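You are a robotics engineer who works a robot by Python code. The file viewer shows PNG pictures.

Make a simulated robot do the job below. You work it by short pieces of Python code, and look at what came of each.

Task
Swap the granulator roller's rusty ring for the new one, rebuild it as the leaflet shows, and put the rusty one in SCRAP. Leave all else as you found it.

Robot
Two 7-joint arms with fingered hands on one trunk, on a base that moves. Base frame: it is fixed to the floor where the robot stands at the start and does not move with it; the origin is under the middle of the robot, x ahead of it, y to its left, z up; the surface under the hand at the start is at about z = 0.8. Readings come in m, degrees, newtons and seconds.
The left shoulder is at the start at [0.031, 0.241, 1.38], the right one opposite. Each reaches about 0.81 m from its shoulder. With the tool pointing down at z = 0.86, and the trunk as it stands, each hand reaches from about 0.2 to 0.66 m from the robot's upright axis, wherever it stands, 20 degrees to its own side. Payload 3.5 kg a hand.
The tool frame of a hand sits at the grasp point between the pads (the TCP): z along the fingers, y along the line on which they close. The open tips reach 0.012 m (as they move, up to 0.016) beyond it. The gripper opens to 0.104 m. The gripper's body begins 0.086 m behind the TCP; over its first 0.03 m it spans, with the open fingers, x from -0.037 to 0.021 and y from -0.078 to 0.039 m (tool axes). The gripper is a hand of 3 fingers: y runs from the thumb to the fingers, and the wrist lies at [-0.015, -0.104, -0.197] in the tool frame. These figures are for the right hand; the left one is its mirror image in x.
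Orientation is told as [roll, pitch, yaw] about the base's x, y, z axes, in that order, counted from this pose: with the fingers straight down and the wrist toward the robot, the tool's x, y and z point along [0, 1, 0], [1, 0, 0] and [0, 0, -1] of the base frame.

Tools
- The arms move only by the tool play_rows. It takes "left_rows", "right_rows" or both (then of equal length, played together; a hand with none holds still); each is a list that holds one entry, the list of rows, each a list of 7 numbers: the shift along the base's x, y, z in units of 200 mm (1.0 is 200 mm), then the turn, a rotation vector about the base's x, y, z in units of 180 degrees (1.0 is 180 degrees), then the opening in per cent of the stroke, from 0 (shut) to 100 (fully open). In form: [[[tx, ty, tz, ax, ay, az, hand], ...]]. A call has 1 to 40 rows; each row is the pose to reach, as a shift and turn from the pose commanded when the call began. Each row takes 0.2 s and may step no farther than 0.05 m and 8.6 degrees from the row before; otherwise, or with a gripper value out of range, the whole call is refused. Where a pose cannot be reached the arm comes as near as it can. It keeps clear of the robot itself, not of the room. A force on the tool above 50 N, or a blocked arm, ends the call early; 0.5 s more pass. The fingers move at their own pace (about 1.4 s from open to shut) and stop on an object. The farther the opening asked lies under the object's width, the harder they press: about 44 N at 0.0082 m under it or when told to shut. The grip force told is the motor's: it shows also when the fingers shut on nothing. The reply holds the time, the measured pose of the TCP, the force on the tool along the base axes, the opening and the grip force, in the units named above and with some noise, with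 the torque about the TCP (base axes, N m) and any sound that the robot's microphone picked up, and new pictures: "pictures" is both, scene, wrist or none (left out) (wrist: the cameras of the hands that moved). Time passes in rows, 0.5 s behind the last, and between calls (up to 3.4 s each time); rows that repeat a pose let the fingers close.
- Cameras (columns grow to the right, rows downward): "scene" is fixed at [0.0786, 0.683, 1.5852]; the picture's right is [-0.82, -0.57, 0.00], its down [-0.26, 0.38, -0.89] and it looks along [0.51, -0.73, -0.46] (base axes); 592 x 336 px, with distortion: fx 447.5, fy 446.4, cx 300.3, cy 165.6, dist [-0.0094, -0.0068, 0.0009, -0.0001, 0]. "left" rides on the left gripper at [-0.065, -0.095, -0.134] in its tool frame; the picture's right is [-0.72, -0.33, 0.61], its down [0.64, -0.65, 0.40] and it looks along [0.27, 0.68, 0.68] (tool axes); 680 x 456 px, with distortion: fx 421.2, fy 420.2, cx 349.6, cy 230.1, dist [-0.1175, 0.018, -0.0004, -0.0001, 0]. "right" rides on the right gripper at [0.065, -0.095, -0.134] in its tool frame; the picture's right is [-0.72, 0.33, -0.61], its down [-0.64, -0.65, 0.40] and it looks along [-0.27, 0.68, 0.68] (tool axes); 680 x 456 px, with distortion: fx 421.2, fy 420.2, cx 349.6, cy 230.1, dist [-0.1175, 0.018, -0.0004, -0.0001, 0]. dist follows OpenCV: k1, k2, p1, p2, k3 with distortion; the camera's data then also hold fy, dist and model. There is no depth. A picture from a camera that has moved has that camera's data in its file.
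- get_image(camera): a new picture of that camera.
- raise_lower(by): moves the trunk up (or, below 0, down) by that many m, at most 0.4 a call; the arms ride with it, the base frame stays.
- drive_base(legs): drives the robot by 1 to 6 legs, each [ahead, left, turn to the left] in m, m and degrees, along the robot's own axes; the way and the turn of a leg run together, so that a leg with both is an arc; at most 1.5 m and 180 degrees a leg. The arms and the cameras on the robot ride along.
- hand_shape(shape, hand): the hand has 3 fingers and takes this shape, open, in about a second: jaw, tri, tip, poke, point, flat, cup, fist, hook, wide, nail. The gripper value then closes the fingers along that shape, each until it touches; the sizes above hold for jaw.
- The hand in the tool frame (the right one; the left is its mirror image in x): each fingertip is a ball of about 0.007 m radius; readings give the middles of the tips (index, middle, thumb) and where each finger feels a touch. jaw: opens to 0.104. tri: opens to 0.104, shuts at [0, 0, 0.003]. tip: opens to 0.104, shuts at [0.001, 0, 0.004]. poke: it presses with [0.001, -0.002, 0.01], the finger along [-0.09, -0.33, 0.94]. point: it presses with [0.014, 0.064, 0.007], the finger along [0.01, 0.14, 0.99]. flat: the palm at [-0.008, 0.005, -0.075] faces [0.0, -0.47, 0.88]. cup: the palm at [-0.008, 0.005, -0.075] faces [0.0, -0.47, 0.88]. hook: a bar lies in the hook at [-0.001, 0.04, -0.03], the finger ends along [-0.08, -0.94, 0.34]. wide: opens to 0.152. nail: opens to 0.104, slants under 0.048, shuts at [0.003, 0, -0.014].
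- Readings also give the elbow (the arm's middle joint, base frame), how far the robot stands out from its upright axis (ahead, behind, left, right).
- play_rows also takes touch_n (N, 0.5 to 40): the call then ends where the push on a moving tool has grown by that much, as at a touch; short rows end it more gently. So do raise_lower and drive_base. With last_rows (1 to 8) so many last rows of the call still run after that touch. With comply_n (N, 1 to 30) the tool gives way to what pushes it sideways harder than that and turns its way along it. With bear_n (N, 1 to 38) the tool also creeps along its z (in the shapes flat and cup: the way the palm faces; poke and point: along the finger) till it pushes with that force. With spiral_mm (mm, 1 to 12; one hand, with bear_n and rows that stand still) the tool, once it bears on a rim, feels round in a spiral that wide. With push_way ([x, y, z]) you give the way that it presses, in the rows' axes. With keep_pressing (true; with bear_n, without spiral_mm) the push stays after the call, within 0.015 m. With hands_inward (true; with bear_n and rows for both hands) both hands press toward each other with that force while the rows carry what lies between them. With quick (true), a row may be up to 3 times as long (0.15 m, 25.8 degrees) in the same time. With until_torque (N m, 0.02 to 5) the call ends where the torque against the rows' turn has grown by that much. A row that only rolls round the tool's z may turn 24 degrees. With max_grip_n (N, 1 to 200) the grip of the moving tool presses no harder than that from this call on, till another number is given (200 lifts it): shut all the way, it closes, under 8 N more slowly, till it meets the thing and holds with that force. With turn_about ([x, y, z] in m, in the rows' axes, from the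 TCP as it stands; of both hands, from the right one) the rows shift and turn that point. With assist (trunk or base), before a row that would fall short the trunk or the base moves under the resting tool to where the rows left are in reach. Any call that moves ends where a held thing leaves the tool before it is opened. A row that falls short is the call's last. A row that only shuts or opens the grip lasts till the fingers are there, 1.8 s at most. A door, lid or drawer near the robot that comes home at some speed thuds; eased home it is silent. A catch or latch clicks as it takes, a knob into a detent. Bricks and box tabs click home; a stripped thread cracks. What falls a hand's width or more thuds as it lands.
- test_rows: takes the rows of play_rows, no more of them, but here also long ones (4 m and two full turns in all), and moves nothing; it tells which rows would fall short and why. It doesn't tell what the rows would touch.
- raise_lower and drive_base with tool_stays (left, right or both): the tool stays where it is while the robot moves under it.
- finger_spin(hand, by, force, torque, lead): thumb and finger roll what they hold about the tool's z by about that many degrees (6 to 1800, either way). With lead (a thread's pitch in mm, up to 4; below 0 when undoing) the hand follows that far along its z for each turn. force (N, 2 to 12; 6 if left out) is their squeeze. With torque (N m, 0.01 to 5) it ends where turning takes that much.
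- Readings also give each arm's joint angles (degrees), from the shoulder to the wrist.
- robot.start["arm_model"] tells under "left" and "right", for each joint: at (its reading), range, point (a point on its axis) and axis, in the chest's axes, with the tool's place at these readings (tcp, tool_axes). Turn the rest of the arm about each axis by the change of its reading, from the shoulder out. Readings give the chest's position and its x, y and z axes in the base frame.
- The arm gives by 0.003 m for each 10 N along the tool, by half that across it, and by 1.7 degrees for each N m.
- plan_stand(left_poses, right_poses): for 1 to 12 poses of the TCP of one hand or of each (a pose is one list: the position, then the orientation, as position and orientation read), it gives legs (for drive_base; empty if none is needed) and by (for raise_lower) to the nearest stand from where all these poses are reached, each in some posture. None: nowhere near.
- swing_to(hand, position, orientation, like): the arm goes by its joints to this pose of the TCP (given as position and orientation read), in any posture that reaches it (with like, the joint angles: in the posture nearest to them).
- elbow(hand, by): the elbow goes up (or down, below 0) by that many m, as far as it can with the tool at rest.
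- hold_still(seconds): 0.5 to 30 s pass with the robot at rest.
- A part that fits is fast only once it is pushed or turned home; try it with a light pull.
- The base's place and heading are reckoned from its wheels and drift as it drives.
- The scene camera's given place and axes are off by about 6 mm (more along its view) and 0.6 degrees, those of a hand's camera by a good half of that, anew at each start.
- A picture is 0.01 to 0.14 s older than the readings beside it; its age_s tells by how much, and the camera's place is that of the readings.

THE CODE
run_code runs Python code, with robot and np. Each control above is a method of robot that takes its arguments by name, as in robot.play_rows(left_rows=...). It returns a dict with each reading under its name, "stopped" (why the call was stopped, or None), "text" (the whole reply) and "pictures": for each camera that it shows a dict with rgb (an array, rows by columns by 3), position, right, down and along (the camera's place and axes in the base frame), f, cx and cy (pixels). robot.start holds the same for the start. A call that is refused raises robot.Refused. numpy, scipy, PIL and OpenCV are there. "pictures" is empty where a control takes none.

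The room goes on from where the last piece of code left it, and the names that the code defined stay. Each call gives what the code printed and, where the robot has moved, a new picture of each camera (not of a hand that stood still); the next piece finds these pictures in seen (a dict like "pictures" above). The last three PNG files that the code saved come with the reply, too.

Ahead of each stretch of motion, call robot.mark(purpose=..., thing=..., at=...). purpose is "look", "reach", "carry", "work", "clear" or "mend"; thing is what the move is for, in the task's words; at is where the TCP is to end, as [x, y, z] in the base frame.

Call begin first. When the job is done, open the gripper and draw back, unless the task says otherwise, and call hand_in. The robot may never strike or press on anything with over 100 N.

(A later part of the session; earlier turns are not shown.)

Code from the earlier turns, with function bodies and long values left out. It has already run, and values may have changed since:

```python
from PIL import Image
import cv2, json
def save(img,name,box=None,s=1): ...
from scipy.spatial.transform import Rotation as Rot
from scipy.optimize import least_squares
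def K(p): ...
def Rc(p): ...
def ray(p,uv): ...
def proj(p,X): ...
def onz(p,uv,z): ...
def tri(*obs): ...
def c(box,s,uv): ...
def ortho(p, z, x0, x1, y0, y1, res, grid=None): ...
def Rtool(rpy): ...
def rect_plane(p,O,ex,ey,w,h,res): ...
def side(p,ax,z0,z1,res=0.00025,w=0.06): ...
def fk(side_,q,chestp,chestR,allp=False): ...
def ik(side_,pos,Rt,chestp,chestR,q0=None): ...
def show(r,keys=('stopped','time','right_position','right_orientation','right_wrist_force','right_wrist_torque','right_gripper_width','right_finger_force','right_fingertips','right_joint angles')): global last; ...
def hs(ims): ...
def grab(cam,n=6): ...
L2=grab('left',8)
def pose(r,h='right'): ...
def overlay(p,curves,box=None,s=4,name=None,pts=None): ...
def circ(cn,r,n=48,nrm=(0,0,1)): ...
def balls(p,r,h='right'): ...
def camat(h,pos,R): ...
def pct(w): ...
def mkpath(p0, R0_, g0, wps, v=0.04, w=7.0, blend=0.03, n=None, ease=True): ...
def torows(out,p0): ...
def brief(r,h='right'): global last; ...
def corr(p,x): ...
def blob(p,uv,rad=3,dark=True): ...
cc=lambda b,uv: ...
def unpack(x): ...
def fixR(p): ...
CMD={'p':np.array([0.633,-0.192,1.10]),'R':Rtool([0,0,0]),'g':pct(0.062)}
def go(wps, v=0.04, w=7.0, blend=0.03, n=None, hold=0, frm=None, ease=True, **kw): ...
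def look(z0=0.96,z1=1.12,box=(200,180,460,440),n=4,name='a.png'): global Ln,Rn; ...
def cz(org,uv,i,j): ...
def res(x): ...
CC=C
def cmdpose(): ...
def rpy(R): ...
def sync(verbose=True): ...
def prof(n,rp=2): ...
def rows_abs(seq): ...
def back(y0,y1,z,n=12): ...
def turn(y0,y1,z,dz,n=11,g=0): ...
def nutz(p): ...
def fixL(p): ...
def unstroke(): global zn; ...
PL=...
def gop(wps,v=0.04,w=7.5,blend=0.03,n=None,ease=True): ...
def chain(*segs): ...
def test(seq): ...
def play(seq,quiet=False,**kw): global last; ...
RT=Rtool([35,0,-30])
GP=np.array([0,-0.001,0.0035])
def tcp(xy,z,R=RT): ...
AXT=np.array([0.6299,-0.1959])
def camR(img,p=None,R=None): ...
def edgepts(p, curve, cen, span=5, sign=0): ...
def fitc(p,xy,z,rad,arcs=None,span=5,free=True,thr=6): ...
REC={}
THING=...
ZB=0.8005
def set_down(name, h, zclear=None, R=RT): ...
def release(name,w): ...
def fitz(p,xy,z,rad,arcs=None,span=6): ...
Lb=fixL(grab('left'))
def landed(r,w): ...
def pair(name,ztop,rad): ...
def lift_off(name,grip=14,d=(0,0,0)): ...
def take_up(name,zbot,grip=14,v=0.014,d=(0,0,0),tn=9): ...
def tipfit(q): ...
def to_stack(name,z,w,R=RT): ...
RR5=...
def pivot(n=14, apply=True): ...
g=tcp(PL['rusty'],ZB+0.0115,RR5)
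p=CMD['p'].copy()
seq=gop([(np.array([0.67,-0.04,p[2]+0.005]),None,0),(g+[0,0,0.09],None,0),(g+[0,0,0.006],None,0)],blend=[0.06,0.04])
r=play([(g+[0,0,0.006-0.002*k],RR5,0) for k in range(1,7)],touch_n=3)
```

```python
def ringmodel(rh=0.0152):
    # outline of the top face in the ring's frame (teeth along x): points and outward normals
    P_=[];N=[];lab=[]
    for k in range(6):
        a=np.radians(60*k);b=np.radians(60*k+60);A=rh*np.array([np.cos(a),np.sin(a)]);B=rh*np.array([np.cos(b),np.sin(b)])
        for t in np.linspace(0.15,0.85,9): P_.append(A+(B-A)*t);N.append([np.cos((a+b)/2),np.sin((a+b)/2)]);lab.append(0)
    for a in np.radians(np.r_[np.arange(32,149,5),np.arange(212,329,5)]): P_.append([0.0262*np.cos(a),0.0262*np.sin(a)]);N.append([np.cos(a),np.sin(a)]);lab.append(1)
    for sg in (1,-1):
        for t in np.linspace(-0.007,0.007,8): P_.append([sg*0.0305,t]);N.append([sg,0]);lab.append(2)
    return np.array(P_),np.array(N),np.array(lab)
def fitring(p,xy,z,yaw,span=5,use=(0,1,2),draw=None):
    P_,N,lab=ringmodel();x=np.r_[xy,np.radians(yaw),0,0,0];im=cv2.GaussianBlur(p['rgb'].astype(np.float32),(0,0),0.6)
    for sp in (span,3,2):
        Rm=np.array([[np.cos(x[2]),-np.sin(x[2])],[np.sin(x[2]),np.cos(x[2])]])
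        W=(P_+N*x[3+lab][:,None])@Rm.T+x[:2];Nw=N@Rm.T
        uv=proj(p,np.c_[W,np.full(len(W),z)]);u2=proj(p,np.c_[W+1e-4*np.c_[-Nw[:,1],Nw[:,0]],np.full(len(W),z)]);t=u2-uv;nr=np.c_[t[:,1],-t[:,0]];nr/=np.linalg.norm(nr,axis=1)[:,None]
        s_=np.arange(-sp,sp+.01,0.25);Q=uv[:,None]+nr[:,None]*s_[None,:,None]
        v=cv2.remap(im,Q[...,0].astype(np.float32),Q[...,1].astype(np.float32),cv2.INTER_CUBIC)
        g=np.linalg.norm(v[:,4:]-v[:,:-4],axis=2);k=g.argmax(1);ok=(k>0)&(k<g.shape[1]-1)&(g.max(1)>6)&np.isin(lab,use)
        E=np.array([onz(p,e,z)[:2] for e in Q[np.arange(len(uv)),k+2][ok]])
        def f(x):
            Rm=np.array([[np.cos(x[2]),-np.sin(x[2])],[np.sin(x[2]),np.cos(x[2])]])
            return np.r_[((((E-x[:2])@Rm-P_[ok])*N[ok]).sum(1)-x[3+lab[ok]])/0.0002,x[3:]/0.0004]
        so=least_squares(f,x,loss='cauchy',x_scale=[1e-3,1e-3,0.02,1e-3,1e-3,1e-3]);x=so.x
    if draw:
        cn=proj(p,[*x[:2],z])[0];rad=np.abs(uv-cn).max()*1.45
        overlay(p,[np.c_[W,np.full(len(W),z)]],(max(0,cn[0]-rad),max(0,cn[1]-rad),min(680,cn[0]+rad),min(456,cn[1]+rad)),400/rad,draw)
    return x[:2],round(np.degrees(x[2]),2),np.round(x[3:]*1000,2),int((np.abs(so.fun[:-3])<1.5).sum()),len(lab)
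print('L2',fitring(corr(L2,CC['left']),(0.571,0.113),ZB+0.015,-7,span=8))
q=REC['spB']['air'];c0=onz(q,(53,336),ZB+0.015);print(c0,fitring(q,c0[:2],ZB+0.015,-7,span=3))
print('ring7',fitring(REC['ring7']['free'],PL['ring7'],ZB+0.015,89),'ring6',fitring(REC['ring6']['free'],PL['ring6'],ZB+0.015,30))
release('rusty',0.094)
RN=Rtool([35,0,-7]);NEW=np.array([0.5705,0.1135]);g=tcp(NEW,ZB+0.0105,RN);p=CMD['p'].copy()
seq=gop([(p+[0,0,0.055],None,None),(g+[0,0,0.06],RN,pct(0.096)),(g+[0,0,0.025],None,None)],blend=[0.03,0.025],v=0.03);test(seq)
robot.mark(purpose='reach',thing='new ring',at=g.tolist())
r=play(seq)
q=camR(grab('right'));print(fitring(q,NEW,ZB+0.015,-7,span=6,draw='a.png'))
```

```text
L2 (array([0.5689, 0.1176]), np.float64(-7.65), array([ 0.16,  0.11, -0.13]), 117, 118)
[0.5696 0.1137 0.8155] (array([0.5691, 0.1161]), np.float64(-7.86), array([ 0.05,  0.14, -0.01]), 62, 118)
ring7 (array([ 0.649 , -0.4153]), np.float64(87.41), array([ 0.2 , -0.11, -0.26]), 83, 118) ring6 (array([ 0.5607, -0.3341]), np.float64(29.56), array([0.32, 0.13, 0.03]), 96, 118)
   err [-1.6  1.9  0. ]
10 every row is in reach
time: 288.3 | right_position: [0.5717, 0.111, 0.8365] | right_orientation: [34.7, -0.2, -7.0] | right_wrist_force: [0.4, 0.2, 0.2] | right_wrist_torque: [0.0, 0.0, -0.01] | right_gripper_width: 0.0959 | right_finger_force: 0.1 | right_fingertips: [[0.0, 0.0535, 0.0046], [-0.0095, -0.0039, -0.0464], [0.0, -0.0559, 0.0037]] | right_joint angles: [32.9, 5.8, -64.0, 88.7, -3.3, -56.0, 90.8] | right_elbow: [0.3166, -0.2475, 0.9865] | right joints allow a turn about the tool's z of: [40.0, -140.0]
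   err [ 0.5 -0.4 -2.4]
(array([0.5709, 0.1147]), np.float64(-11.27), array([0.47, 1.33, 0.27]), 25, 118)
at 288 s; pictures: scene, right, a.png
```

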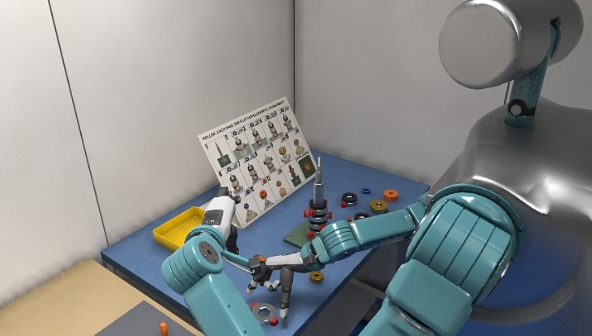

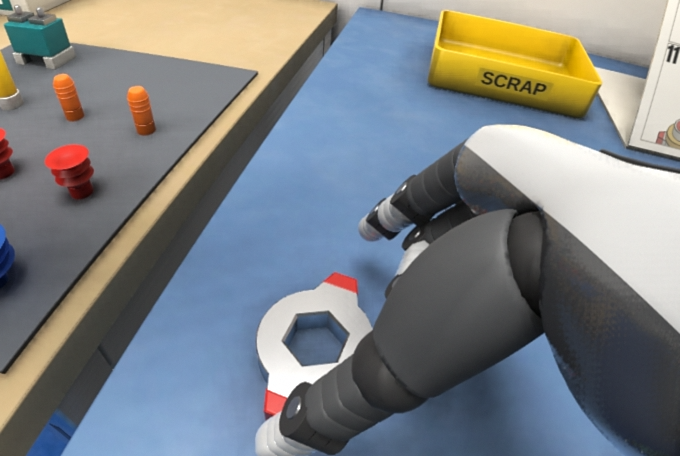

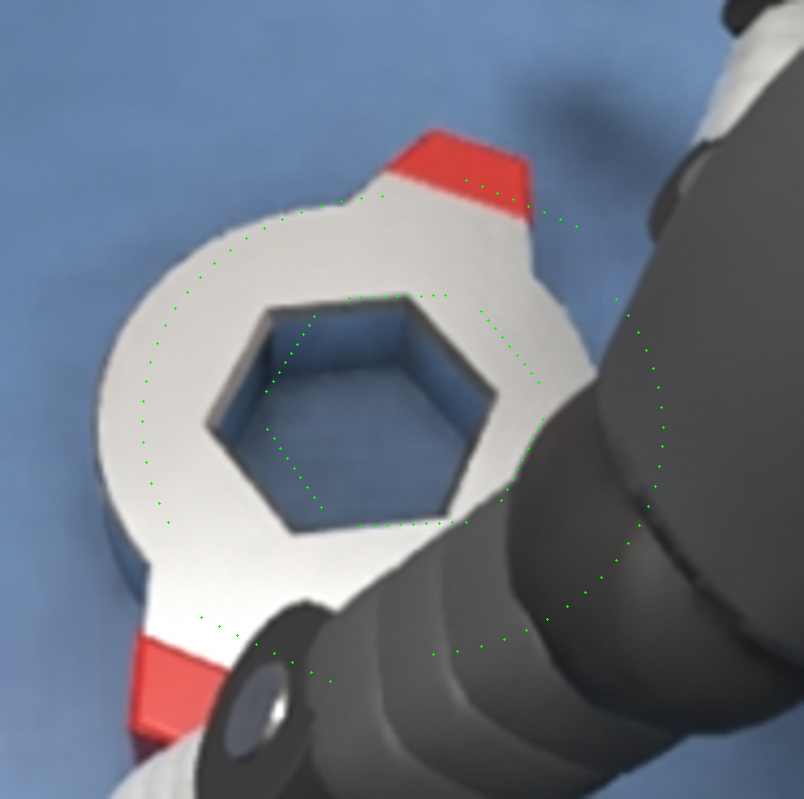

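```python
Rg=grab('right');q=camR(Rg)
for z_ in (0.8135,0.8155,0.8175): print(z_,fitring(q,(0.5735,0.1195),z_,-7.5,span=6,draw='a.png'))
print('raw',fitring(fixR(Rg),(0.5725,0.119),ZB+0.015,-7.5,span=6), fixR(Rg)['position']-q['position'])
pivot(apply=False)
```

```text
0.8135 (array([0.57  , 0.1202]), np.float64(-7.97), array([0.58, 0.57, 0.55]), 98, 118)
0.8155 (array([0.5689, 0.12  ]), np.float64(-8.05), array([0.42, 0.26, 0.2 ]), 98, 118)
0.8175 (array([0.5732, 0.119 ]), np.float64(-8.13), array([ 0.27, -0.45,  2.38]), 24, 118)
raw (array([0.5673, 0.1194]), np.float64(-8.28), array([ 0.21, -0.14,  7.77]), 94, 118) [-0.0006  0.0004 -0.0028]
pivot - tracked (mm) [-0.88 -0.29 -0.58] n 14 rms 0.27
at 288 s; pictures: scene, a.png
```

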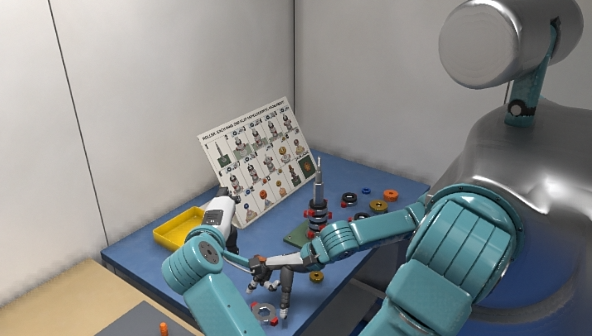

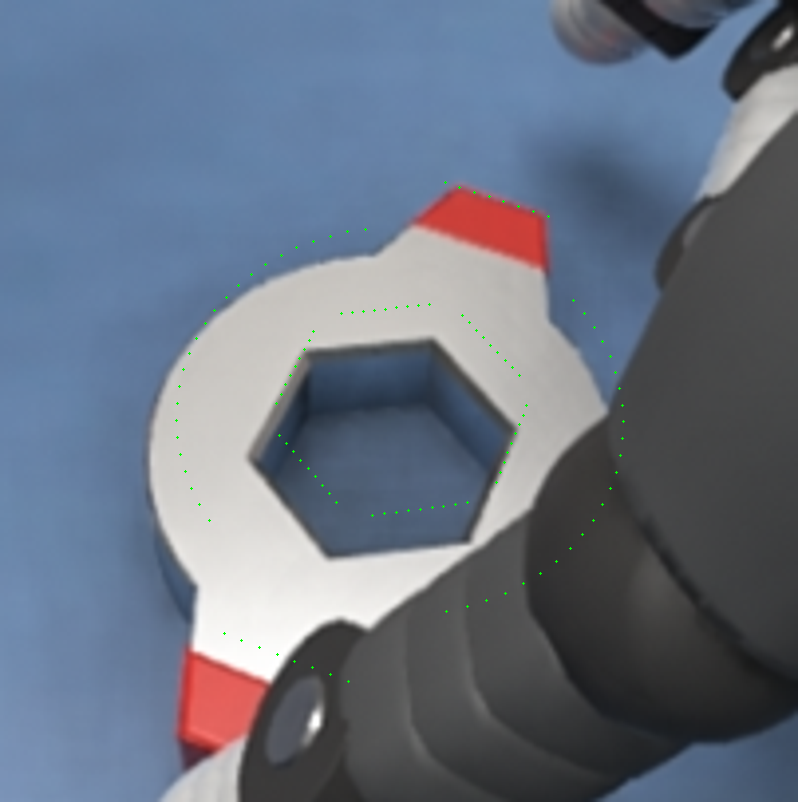

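```python
NEW=np.array([0.5683,0.1198]);RN=Rtool([35,0,-8.1]);g=tcp(NEW,ZB+0.012,RN)
robot.mark(purpose='reach',thing='new ring',at=g.tolist())
r=play(gop([(g+[0,0,0.008],RN,None),(g,None,None)],v=0.009,blend=0.006),touch_n=3)
Rg=grab('right');q=camR(Rg)
for z_ in (0.8175,0.8155): print(z_,fitring(q,NEW,z_,-8,span=4,draw='a.png'))
print(fixR(Rg)['position']-q['position'])
```

```text
time: 289.8 | right_position: [0.5683, 0.1178, 0.8176] | right_orientation: [34.8, -0.1, -8.2] | right_wrist_force: [0.6, 0.0, -0.4] | right_wrist_torque: [-0.01, -0.01, -0.01] | right_gripper_width: 0.0959 | right_finger_force: 0.1 | right_fingertips: [[0.0, 0.0535, 0.0046], [-0.0095, -0.0039, -0.0464], [0.0, -0.0559, 0.0037]] | right_joint angles: [31.2, 3.5, -64.1, 83.9, -7.0, -53.1, 92.8] | right_elbow: [0.3099, -0.2322, 0.9814] | right joints allow a turn about the tool's z of: [30.0, -130.0]
   err [-0.7  0.1  2.2]
0.8175 (array([0.566 , 0.1179]), np.float64(-8.05), array([-0.01, -0.58, -0.78]), 96, 118)
0.8155 (array([0.5673, 0.1181]), np.float64(-7.81), array([ 0.17, -0.24, -0.33]), 96, 118)
[-0.0003  0.001   0.002 ]
at 290 s; pictures: scene, right, a.png
```

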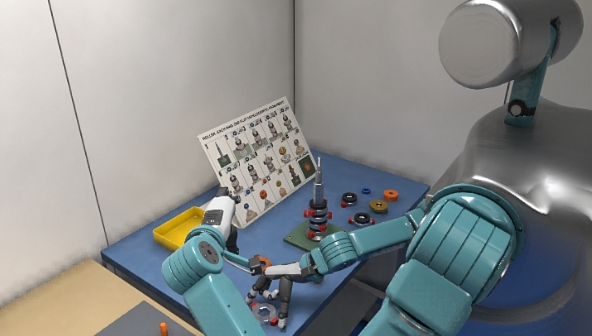

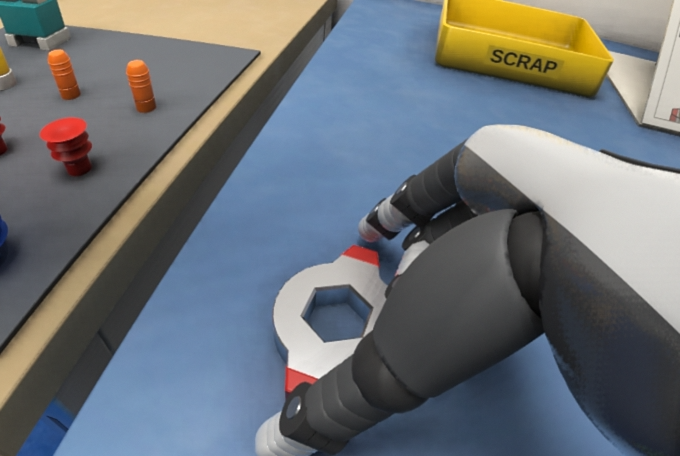

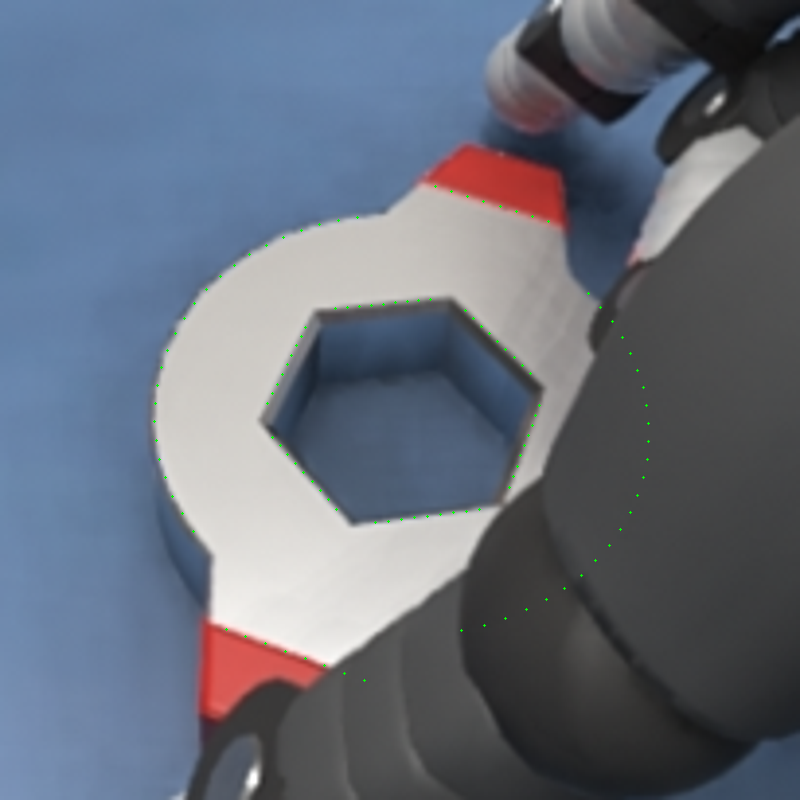

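```python
def ringpose(q,xy,yaw,z0,span=4):
    # depth from the ring's known size
    zs=[z0-0.002,z0+0.002];o=[fitring(q,xy,z_,yaw,span=span) for z_ in zs]
    e=[(a[2][0]-0.27)*0.5+a[2][1]+(a[2][2] if abs(a[2][2])<1.2 else a[2][1])*0.5 for a in o]
    t=e[0]/(e[0]-e[1]);return o[0][0]+(o[1][0]-o[0][0])*t,zs[0]+0.004*t,(o[0][1]+o[1][1])/2,o[0][3],o[1][3]
g=CMD['p']+[0.0002,-0.0012,-0.003]
r=play([(g,RN,CMD['g'])]*2,touch_n=4)
Rg=grab('right');q=camR(Rg);o=ringpose(q,(0.5680,0.1185),-8,0.8150);print(o,'pinch',CMD['p']+RN@GP)
print(fixR(Rg)['position']-q['position'])
```

```text
time: 290.7 | right_position: [0.5689, 0.1168, 0.8139] | right_orientation: [34.8, 0.0, -8.2] | right_wrist_force: [-0.3, -0.5, 0.3] | right_wrist_torque: [-0.07, 0.01, 0.04] | right_gripper_width: 0.0959 | right_finger_force: 0.0 | right_fingertips: [[0.0, 0.0535, 0.0046], [-0.0095, -0.0039, -0.0464], [0.0, -0.0559, 0.0037]] | right_joint angles: [30.8, 3.6, -64.1, 83.5, -7.3, -52.4, 92.9] | right_elbow: [0.3046, -0.2352, 0.9812] | right joints allow a turn about the tool's z of: [30.0, -130.0]
   err [-0.3  0.3  1.5]
(array([0.5689, 0.1187]), np.float64(0.815963503649635), np.float64(-7.945), 96, 98) pinch [0.5685 0.1186 0.8095]
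[-0.0006  0.0012  0.0007]
at 291 s; pictures: scene, right
```

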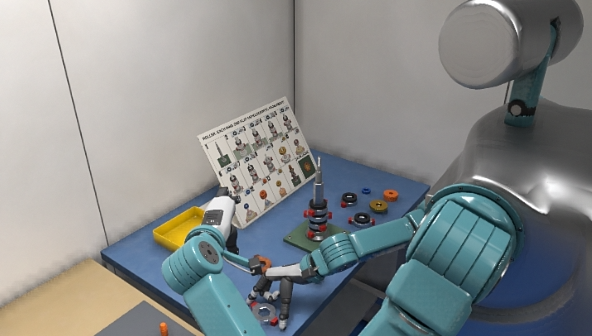

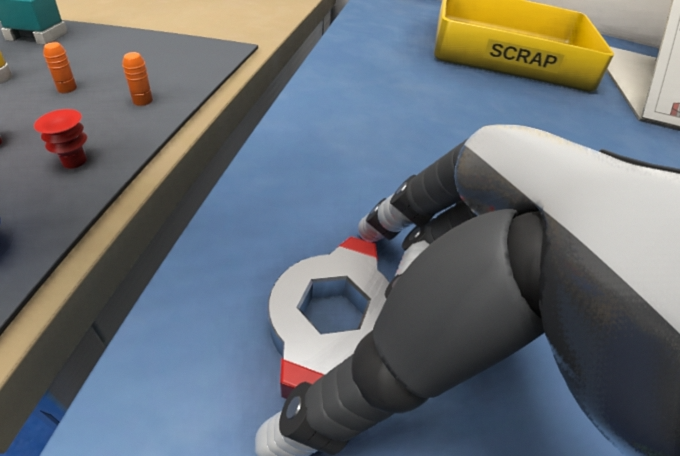

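```python
r=lift_off('new',18)
R5n=Rtool([35,0,-30.8]);p=CMD['p'].copy();g=tcp(AXT,1.083,R5n)
seq=gop([(p+[0,0,0.05],None,0),(np.array([0.60,-0.08,1.09]),R5n,0),(g+[0,0,0.004],None,0),(g,None,0)],blend=[0.03,0.05,0.004],v=0.036);test(seq)
robot.mark(purpose='carry',thing='new ring',at=tcp(AXT,0.9295,R5n).tolist())
if r['right_finger_force']>10:
    r=play(seq);look(0.96,1.12,box=(220,180,460,440));q=camR(Rn)
    print(ringpose(q,AXT,-31,1.083+0.0062),fitring(q,AXT,1.089,-31,draw='b.png'))
```

```text
time: 292.7 | right_position: [0.5687, 0.1166, 0.8137] | right_orientation: [34.8, 0.0, -8.0] | right_wrist_force: [-0.5, -0.5, 0.0] | right_mean force: [-0.16, 0.11, 0.28] | right_wrist_torque: [0.01, 0.08, 0.01] | right_gripper_width: 0.0797 | right_finger_force: 18.1 | right_fingertips: [[0.0, 0.0463, 0.0056], [-0.0092, -0.0035, -0.0558], [0.0009, -0.041, 0.0034]] | right_touch: [[0.0016, 0.0421, 0.0], -, [-0.0005, -0.0359, 0.0039]] | right_joint angles: [30.9, 3.7, -64.1, 83.5, -7.0, -52.5, 92.8] | right_elbow: [0.3077, -0.237, 0.9811] | right joints allow a turn about the tool's z of: [30.0, -130.0]
   err [-0.5  0.1  1.3]
16 every row is in reach
time: 296.3 | right_position: [0.63, -0.1978, 1.0856] | right_orientation: [35.2, 0.0, -30.6] | right_wrist_force: [-0.5, 0.2, -2.9] | right_wrist_torque: [0.0, 0.01, 0.05] | right_gripper_width: 0.0797 | right_finger_force: 17.7 | right_fingertips: [[-0.0006, 0.0467, 0.0051], [-0.0094, -0.0024, -0.0591], [-0.0002, -0.0398, 0.002]] | right_touch: [[0.0001, 0.0427, 0.0013], -, [0.0001, -0.0345, 0.0029]] | right_joint angles: [38.8, 34.1, -20.0, 127.2, 28.9, -94.9, 80.3] | right_elbow: [0.3325, -0.4048, 1.0496] | right joints allow a turn about the tool's z of: [90.0, -240.0]
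   err [ 0.3  0.3 -0.3]
(array([ 0.6334, -0.1962]), np.float64(1.080953424657534), np.float64(-31.475), 45, 70) (array([ 0.6321, -0.197 ]), np.float64(-31.65), array([-0.25, -0.19,  0.37]), 69, 118)
at 296 s; pictures: scene, right, a.png, b.png
```

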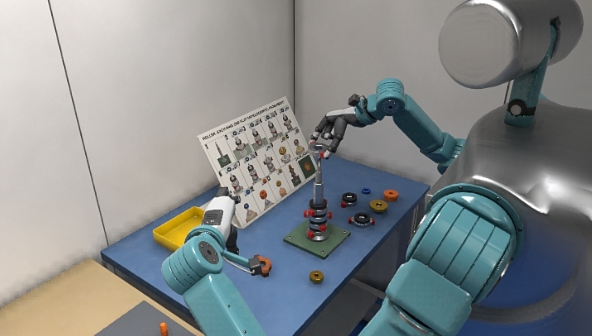

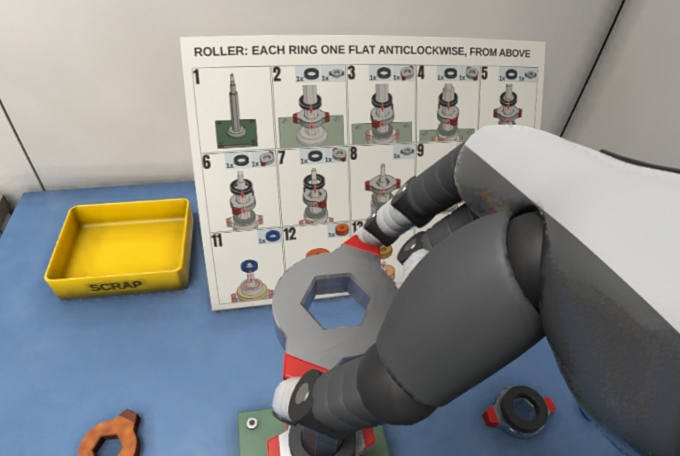

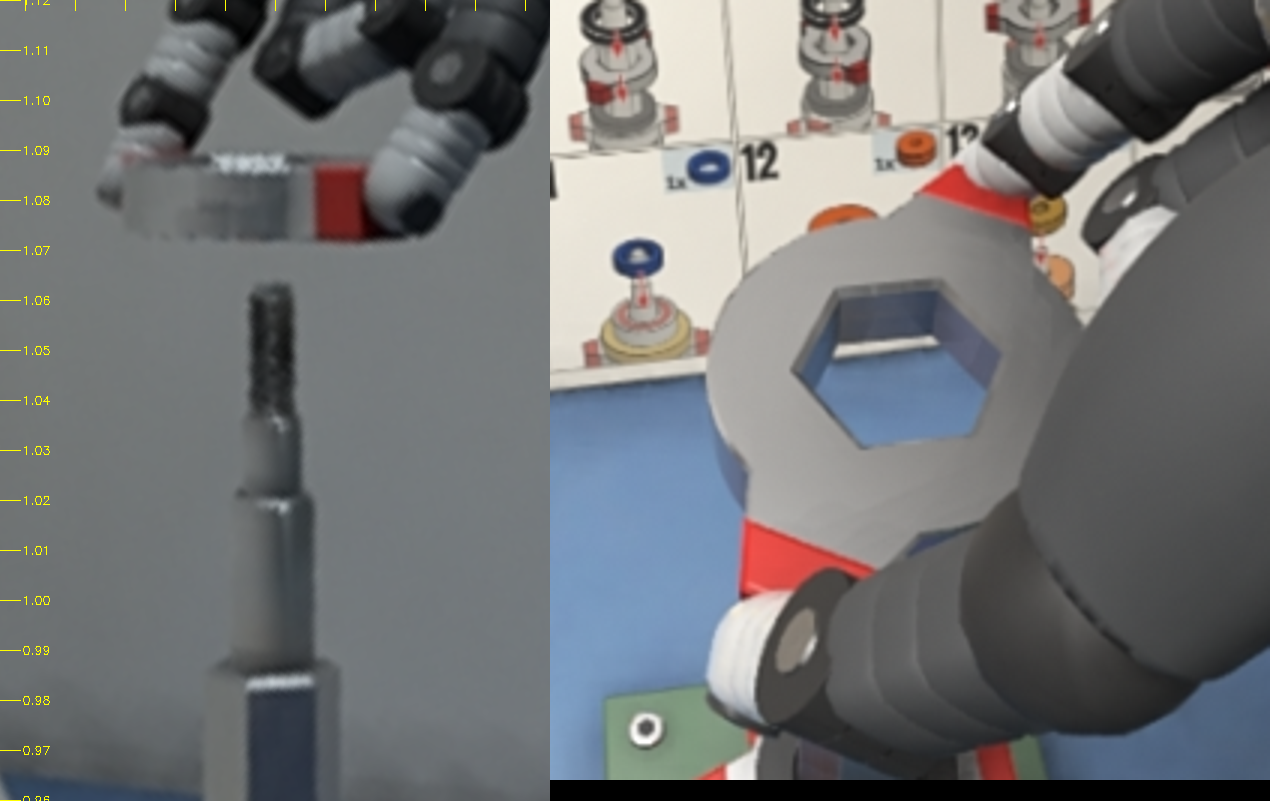

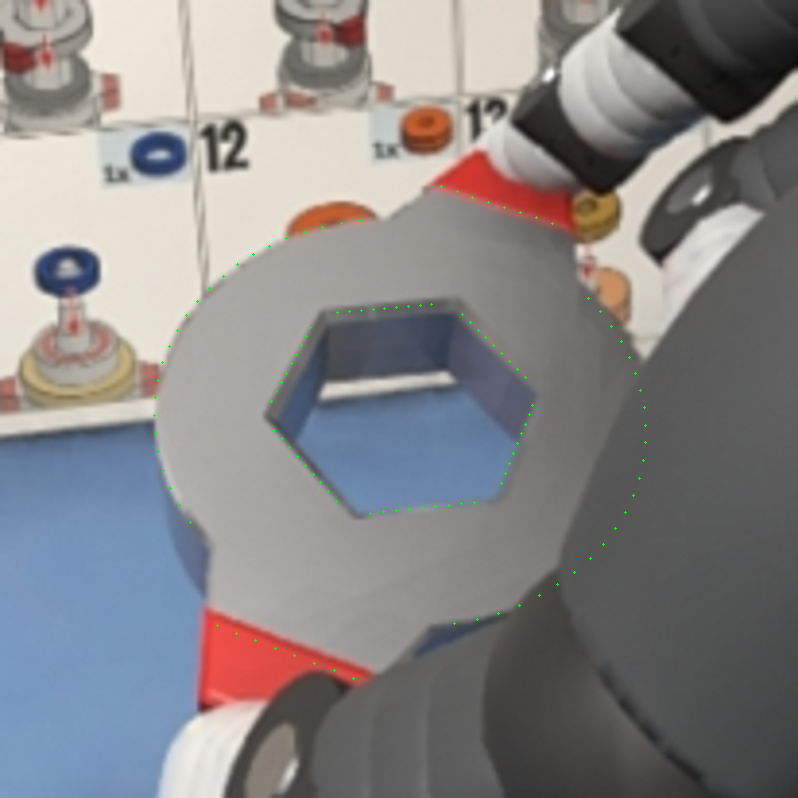

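```python
R5n=Rtool([35,0,-30.2]);off=np.array([0.0029,-0.0011])
g=tcp(AXT-off,1.001,R5n);p=CMD['p'].copy()
r=play(gop([(np.r_[g[:2],p[2]-0.025],R5n,0),(g,None,0)],v=0.02,blend=0.01))
look(0.94,1.08,box=(220,170,460,420));q=camR(Rn)
print(tipfit(q),fitring(q,AXT,1.006,-31,draw='b.png',span=4))
REC['new']['pre']=q
```

```text
time: 298.2 | right_position: [0.626, -0.1971, 1.0044] | right_orientation: [35.0, 0.1, -30.1] | right_wrist_force: [0.1, -0.1, -2.6] | right_wrist_torque: [-0.02, 0.0, 0.02] | right_gripper_width: 0.0797 | right_finger_force: 18.6 | right_fingertips: [[-0.0006, 0.0467, 0.0051], [-0.0094, -0.0024, -0.0591], [-0.001, -0.0397, 0.0027]] | right_touch: [[-0.0004, 0.0425, 0.0007], -, [-0.0008, -0.0353, 0.003]] | right_joint angles: [26.2, 35.4, -22.4, 124.5, 21.5, -80.5, 80.2] | right_elbow: [0.2782, -0.4098, 1.0224] | right joints allow a turn about the tool's z of: [90.0, -60.0]
   err [-0.9 -0.1  0.5]
(array([ 0.6296, -0.1964]), np.float64(0.004946468834379746), 68, 120) (array([ 0.6297, -0.1969]), np.float64(-30.12), array([ 0.33,  0.19, -0.04]), 67, 118)
at 298 s; pictures: scene, right, a.png, b.png
```

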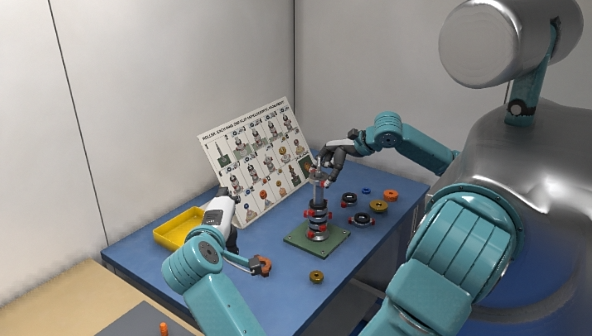

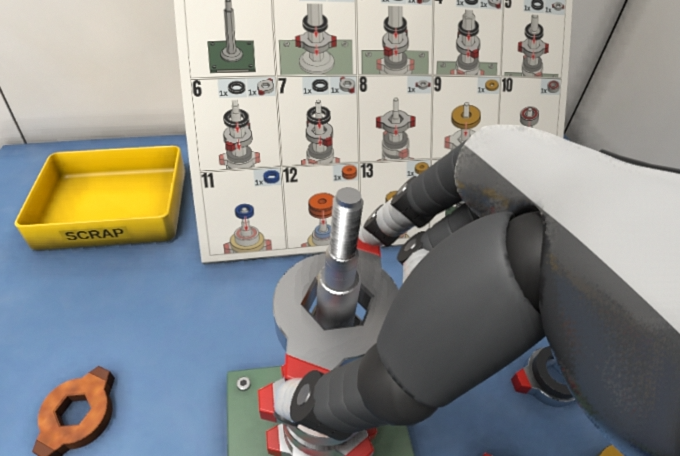

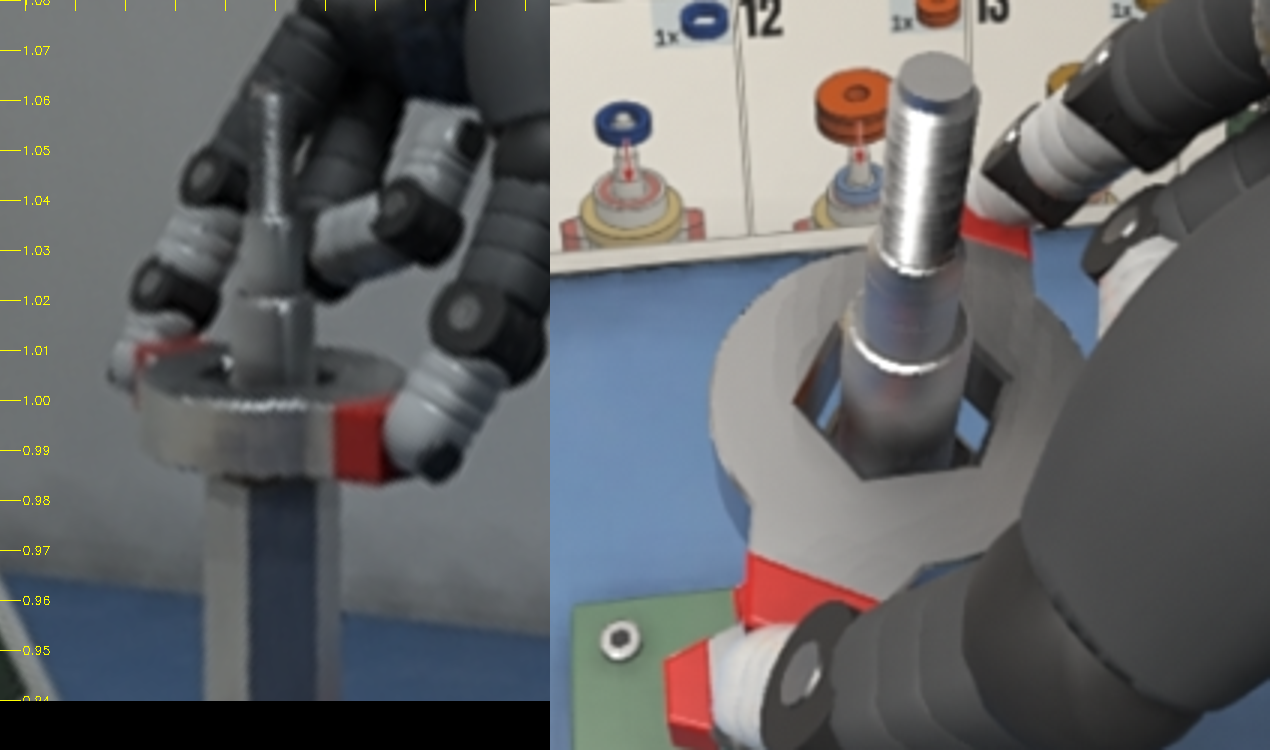

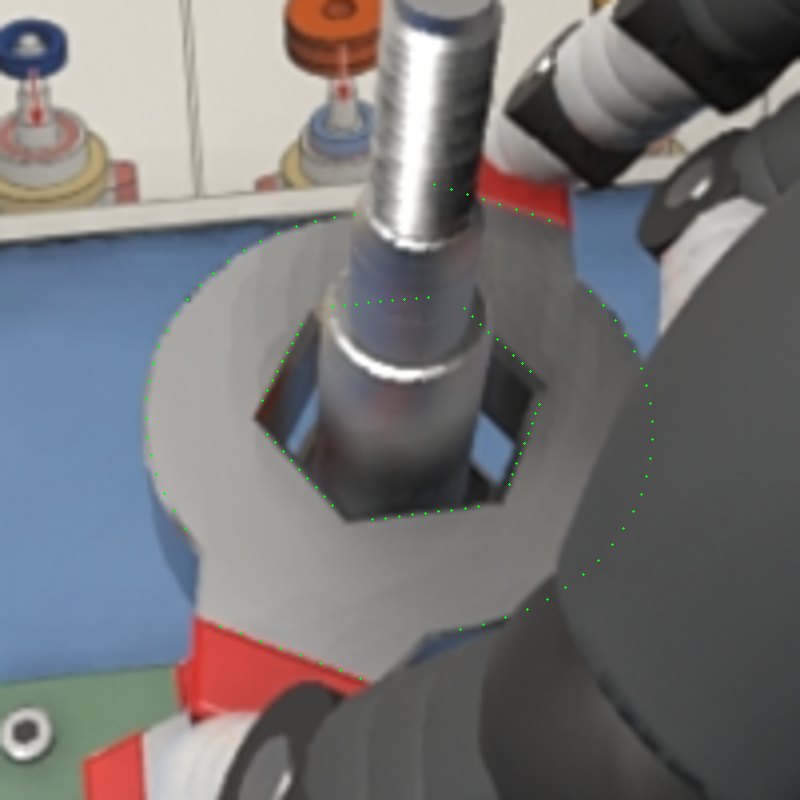

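```python
def slide(zend,d=(0,0),tn=6,slow=0.012,R=None,**kw):
    # down along the shaft until the pinch line would be 3 mm under zend
    R=CMD['R'] if R is None else R;p=CMD['p'].copy();z0=(p+CMD['R']@GP)[2];D=z0-zend+0.003
    zs=[];z=0
    while z<D-1e-6:
        st_=0.003 if z<slow else (0.005 if z<D-0.012 else 0.002)
        z=min(D,z+st_);zs.append(z)
    seq=[(p+[d[0],d[1],-z],R,0) for z in zs]
    r=play(seq,touch_n=tn,**kw)
    if r['stopped']: CMD['p'][:2]=p[:2]+d;pivot()
    print('pinch line at',(CMD['p']+CMD['R']@GP)[2],'expected',zend);return r
robot.mark(purpose='carry',thing='new ring',at=tcp(AXT-off,0.931,R5n).tolist())
r=slide(0.931,(0,0.0005),R=Rtool([35,0,-30.6]))
look(0.88,1.02,box=(200,150,460,456))
```

```text
time: 303.0 | right_position: [0.6259, -0.1969, 0.935] | right_orientation: [35.0, 0.1, -30.1] | right_wrist_force: [0.0, 0.7, -0.8] | right_wrist_torque: [0.0, 0.03, 0.01] | right_gripper_width: 0.0797 | right_finger_force: 18.4 | right_fingertips: [[-0.0006, 0.0467, 0.0051], [-0.0094, -0.0024, -0.0591], [0.0003, -0.0403, 0.0031]] | right_touch: [[0.0004, 0.0423, 0.0009], -, [0.0001, -0.0352, 0.0025]] | right_joint angles: [18.7, 34.6, -24.7, 118.4, 15.2, -68.4, 80.3] | right_elbow: [0.2482, -0.4029, 1.0086] | right joints allow a turn about the tool's z of: [60.0, -60.0] | stopped in row 20 (right hand): the force on the tool changed by as much as was asked; the commanded pose now lies on the row's line, as far along as the tool got
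STOPPED at [ 0.6269 -0.1965  0.935 ] off line 0.001
pivot - tracked (mm) [-0.7  -0.05 -0.82] n 14 rms 0.26
pinch line at 0.9313168864023775 expected 0.931
at 303 s; pictures: scene, right, a.png
```

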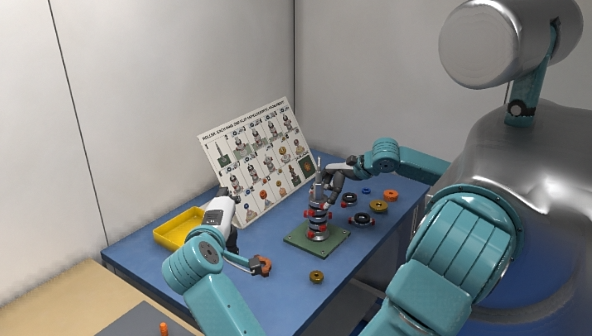

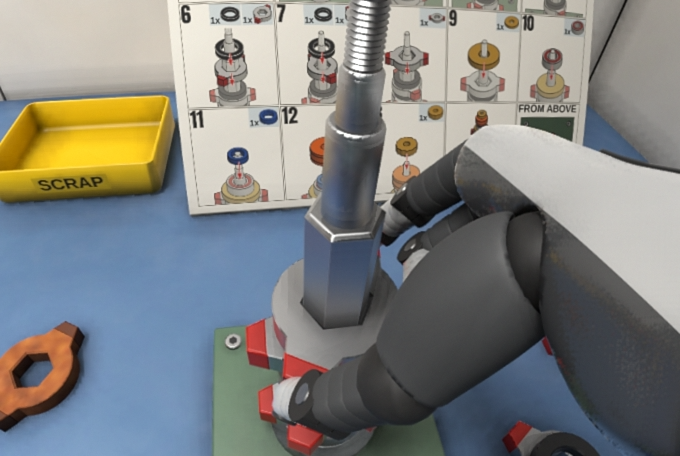

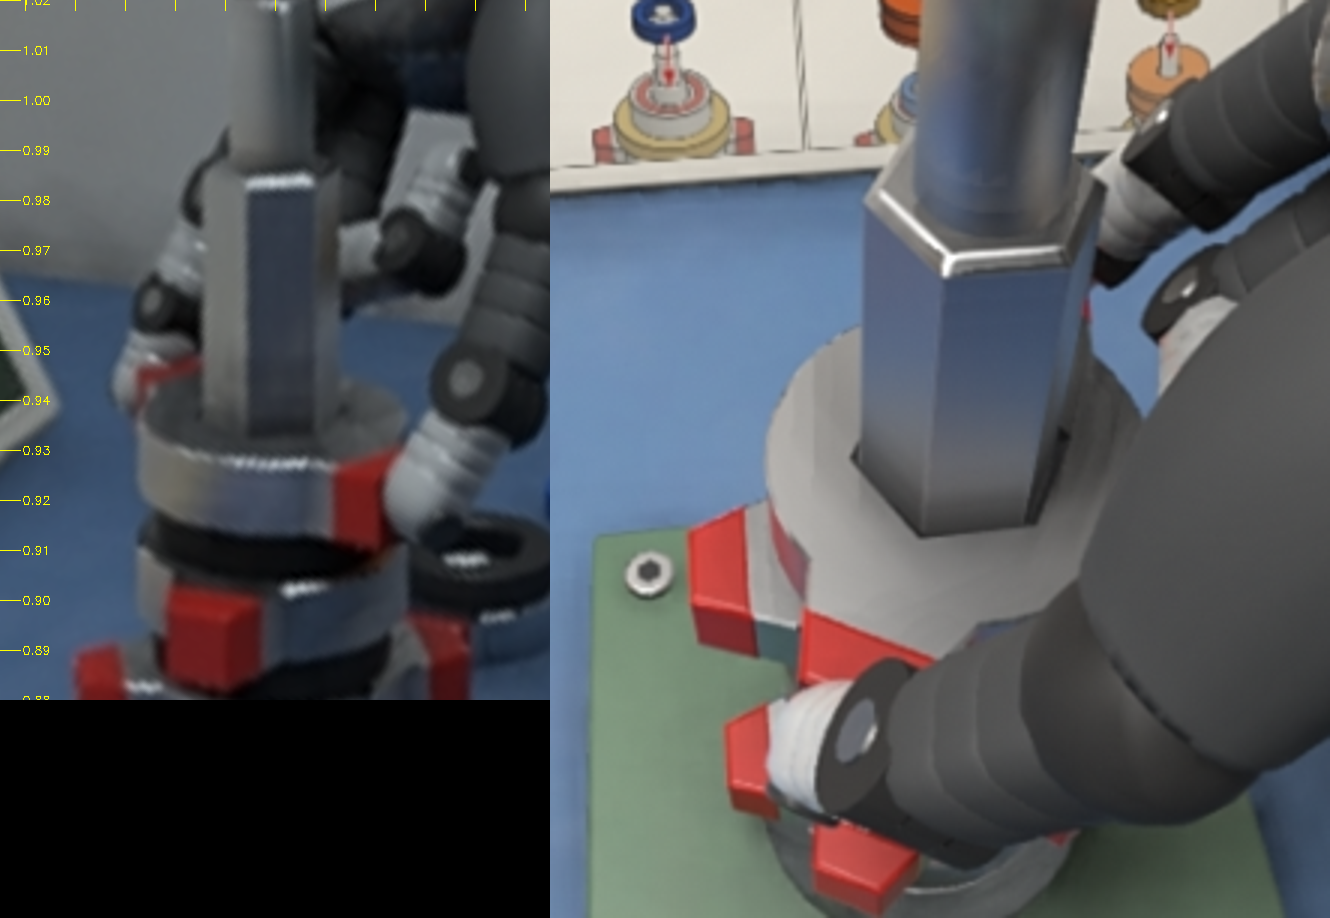

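```python
def dzest(img,r=None):
    r=last if r is None else r
    return ((pose(r)[0]-CMD['p'])[2]+(fixR(img)['position']-camR(img)['position'])[2])/2
def off_to_part(prev,wprev,name,xy,zpinch,w,R=RT,back=0.07):
    p=CMD['p'].copy();Rp=CMD['R'];g=tcp(xy,zpinch,R)
    robot.mark(purpose='clear',thing=THING[prev],at=(p-Rp[:,2]*back).tolist())
    r=play([(p,Rp,pct(wprev))],quiet=True)
    REC[prev]['seated']=(camR(grab('right',3)),fixL(grab('left',4)))
    seq=gop([(p-Rp[:,2]*back,None,None),(g+[0,0,0.06],R,pct(w)),(g,None,None)],blend=[0.03,0.04],v=0.036)
    seq=seq[:-2]+[(seq[-3][0]+(g-seq[-3][0])*u,R,pct(w)) for u in (0.4,0.7,0.88,0.97,1)]
    test(seq);robot.mark(purpose='reach',thing=THING[name],at=g.tolist())
    return play(seq)
def measure(name,xy,ztop,rad,arcs,span=6):
    img=grab('right');q=camR(img);dz=dzest(img)
    o=fitc(q,xy,ztop-dz,rad,arcs,span=span);pin=CMD['p']+CMD['R']@GP
    print('dz',round(dz*1000,1),'fit',o,'offset from pinch mm',np.round((o[0]-pin[:2])*1000,1),'pinch under top',round((ztop-dz-pin[2])*1000,1))
    overlay(q,[circ([*o[0],ztop-dz],o[1])],(220,210,440,420),3.5,'a.png');return o[0],dz
r=off_to_part('new',0.096,'spB',(0.5598,-0.3338),ZB+0.0222,0.062)
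xy,dz=measure('spB',(0.5598,-0.3338),ZB+0.025,0.0235,[(50,190)])
Ln=fixL(grab('left'));Image.fromarray(hs([side(Lb,AXT,0.88,1.0,0.00015,0.05),side(Ln,AXT,0.88,1.0,0.00015,0.05)])).save('b.png')
```

```text
err [-1.5 -0.2 -0.2]
13 every row is in reach
time: 307.5 | right_position: [0.5579, -0.3369, 0.8255] | right_orientation: [35.1, 0.0, -29.7] | right_wrist_force: [-0.2, -1.4, 0.5] | right_wrist_torque: [0.03, -0.02, -0.01] | right_gripper_width: 0.0631 | right_finger_force: 0.1 | right_fingertips: [[0.0003, 0.0386, 0.0035], [-0.0085, -0.0041, -0.0471], [0.0008, -0.039, 0.0035]] | right_joint angles: [-9.1, 48.3, -9.4, 106.5, 27.5, -32.7, 69.9] | right_elbow: [0.144, -0.4603, 1.0436] | right joints allow a turn about the tool's z of: [150.0, -330.0]
   err [-1.8 -0.9 -0.1]
dz -0.1 fit (array([ 0.56  , -0.3336]), np.float64(0.023943229950711256), 34, 47) offset from pinch mm [0.2 0.2] pinch under top 2.9
at 307 s; pictures: scene, right, a.png, b.png
```

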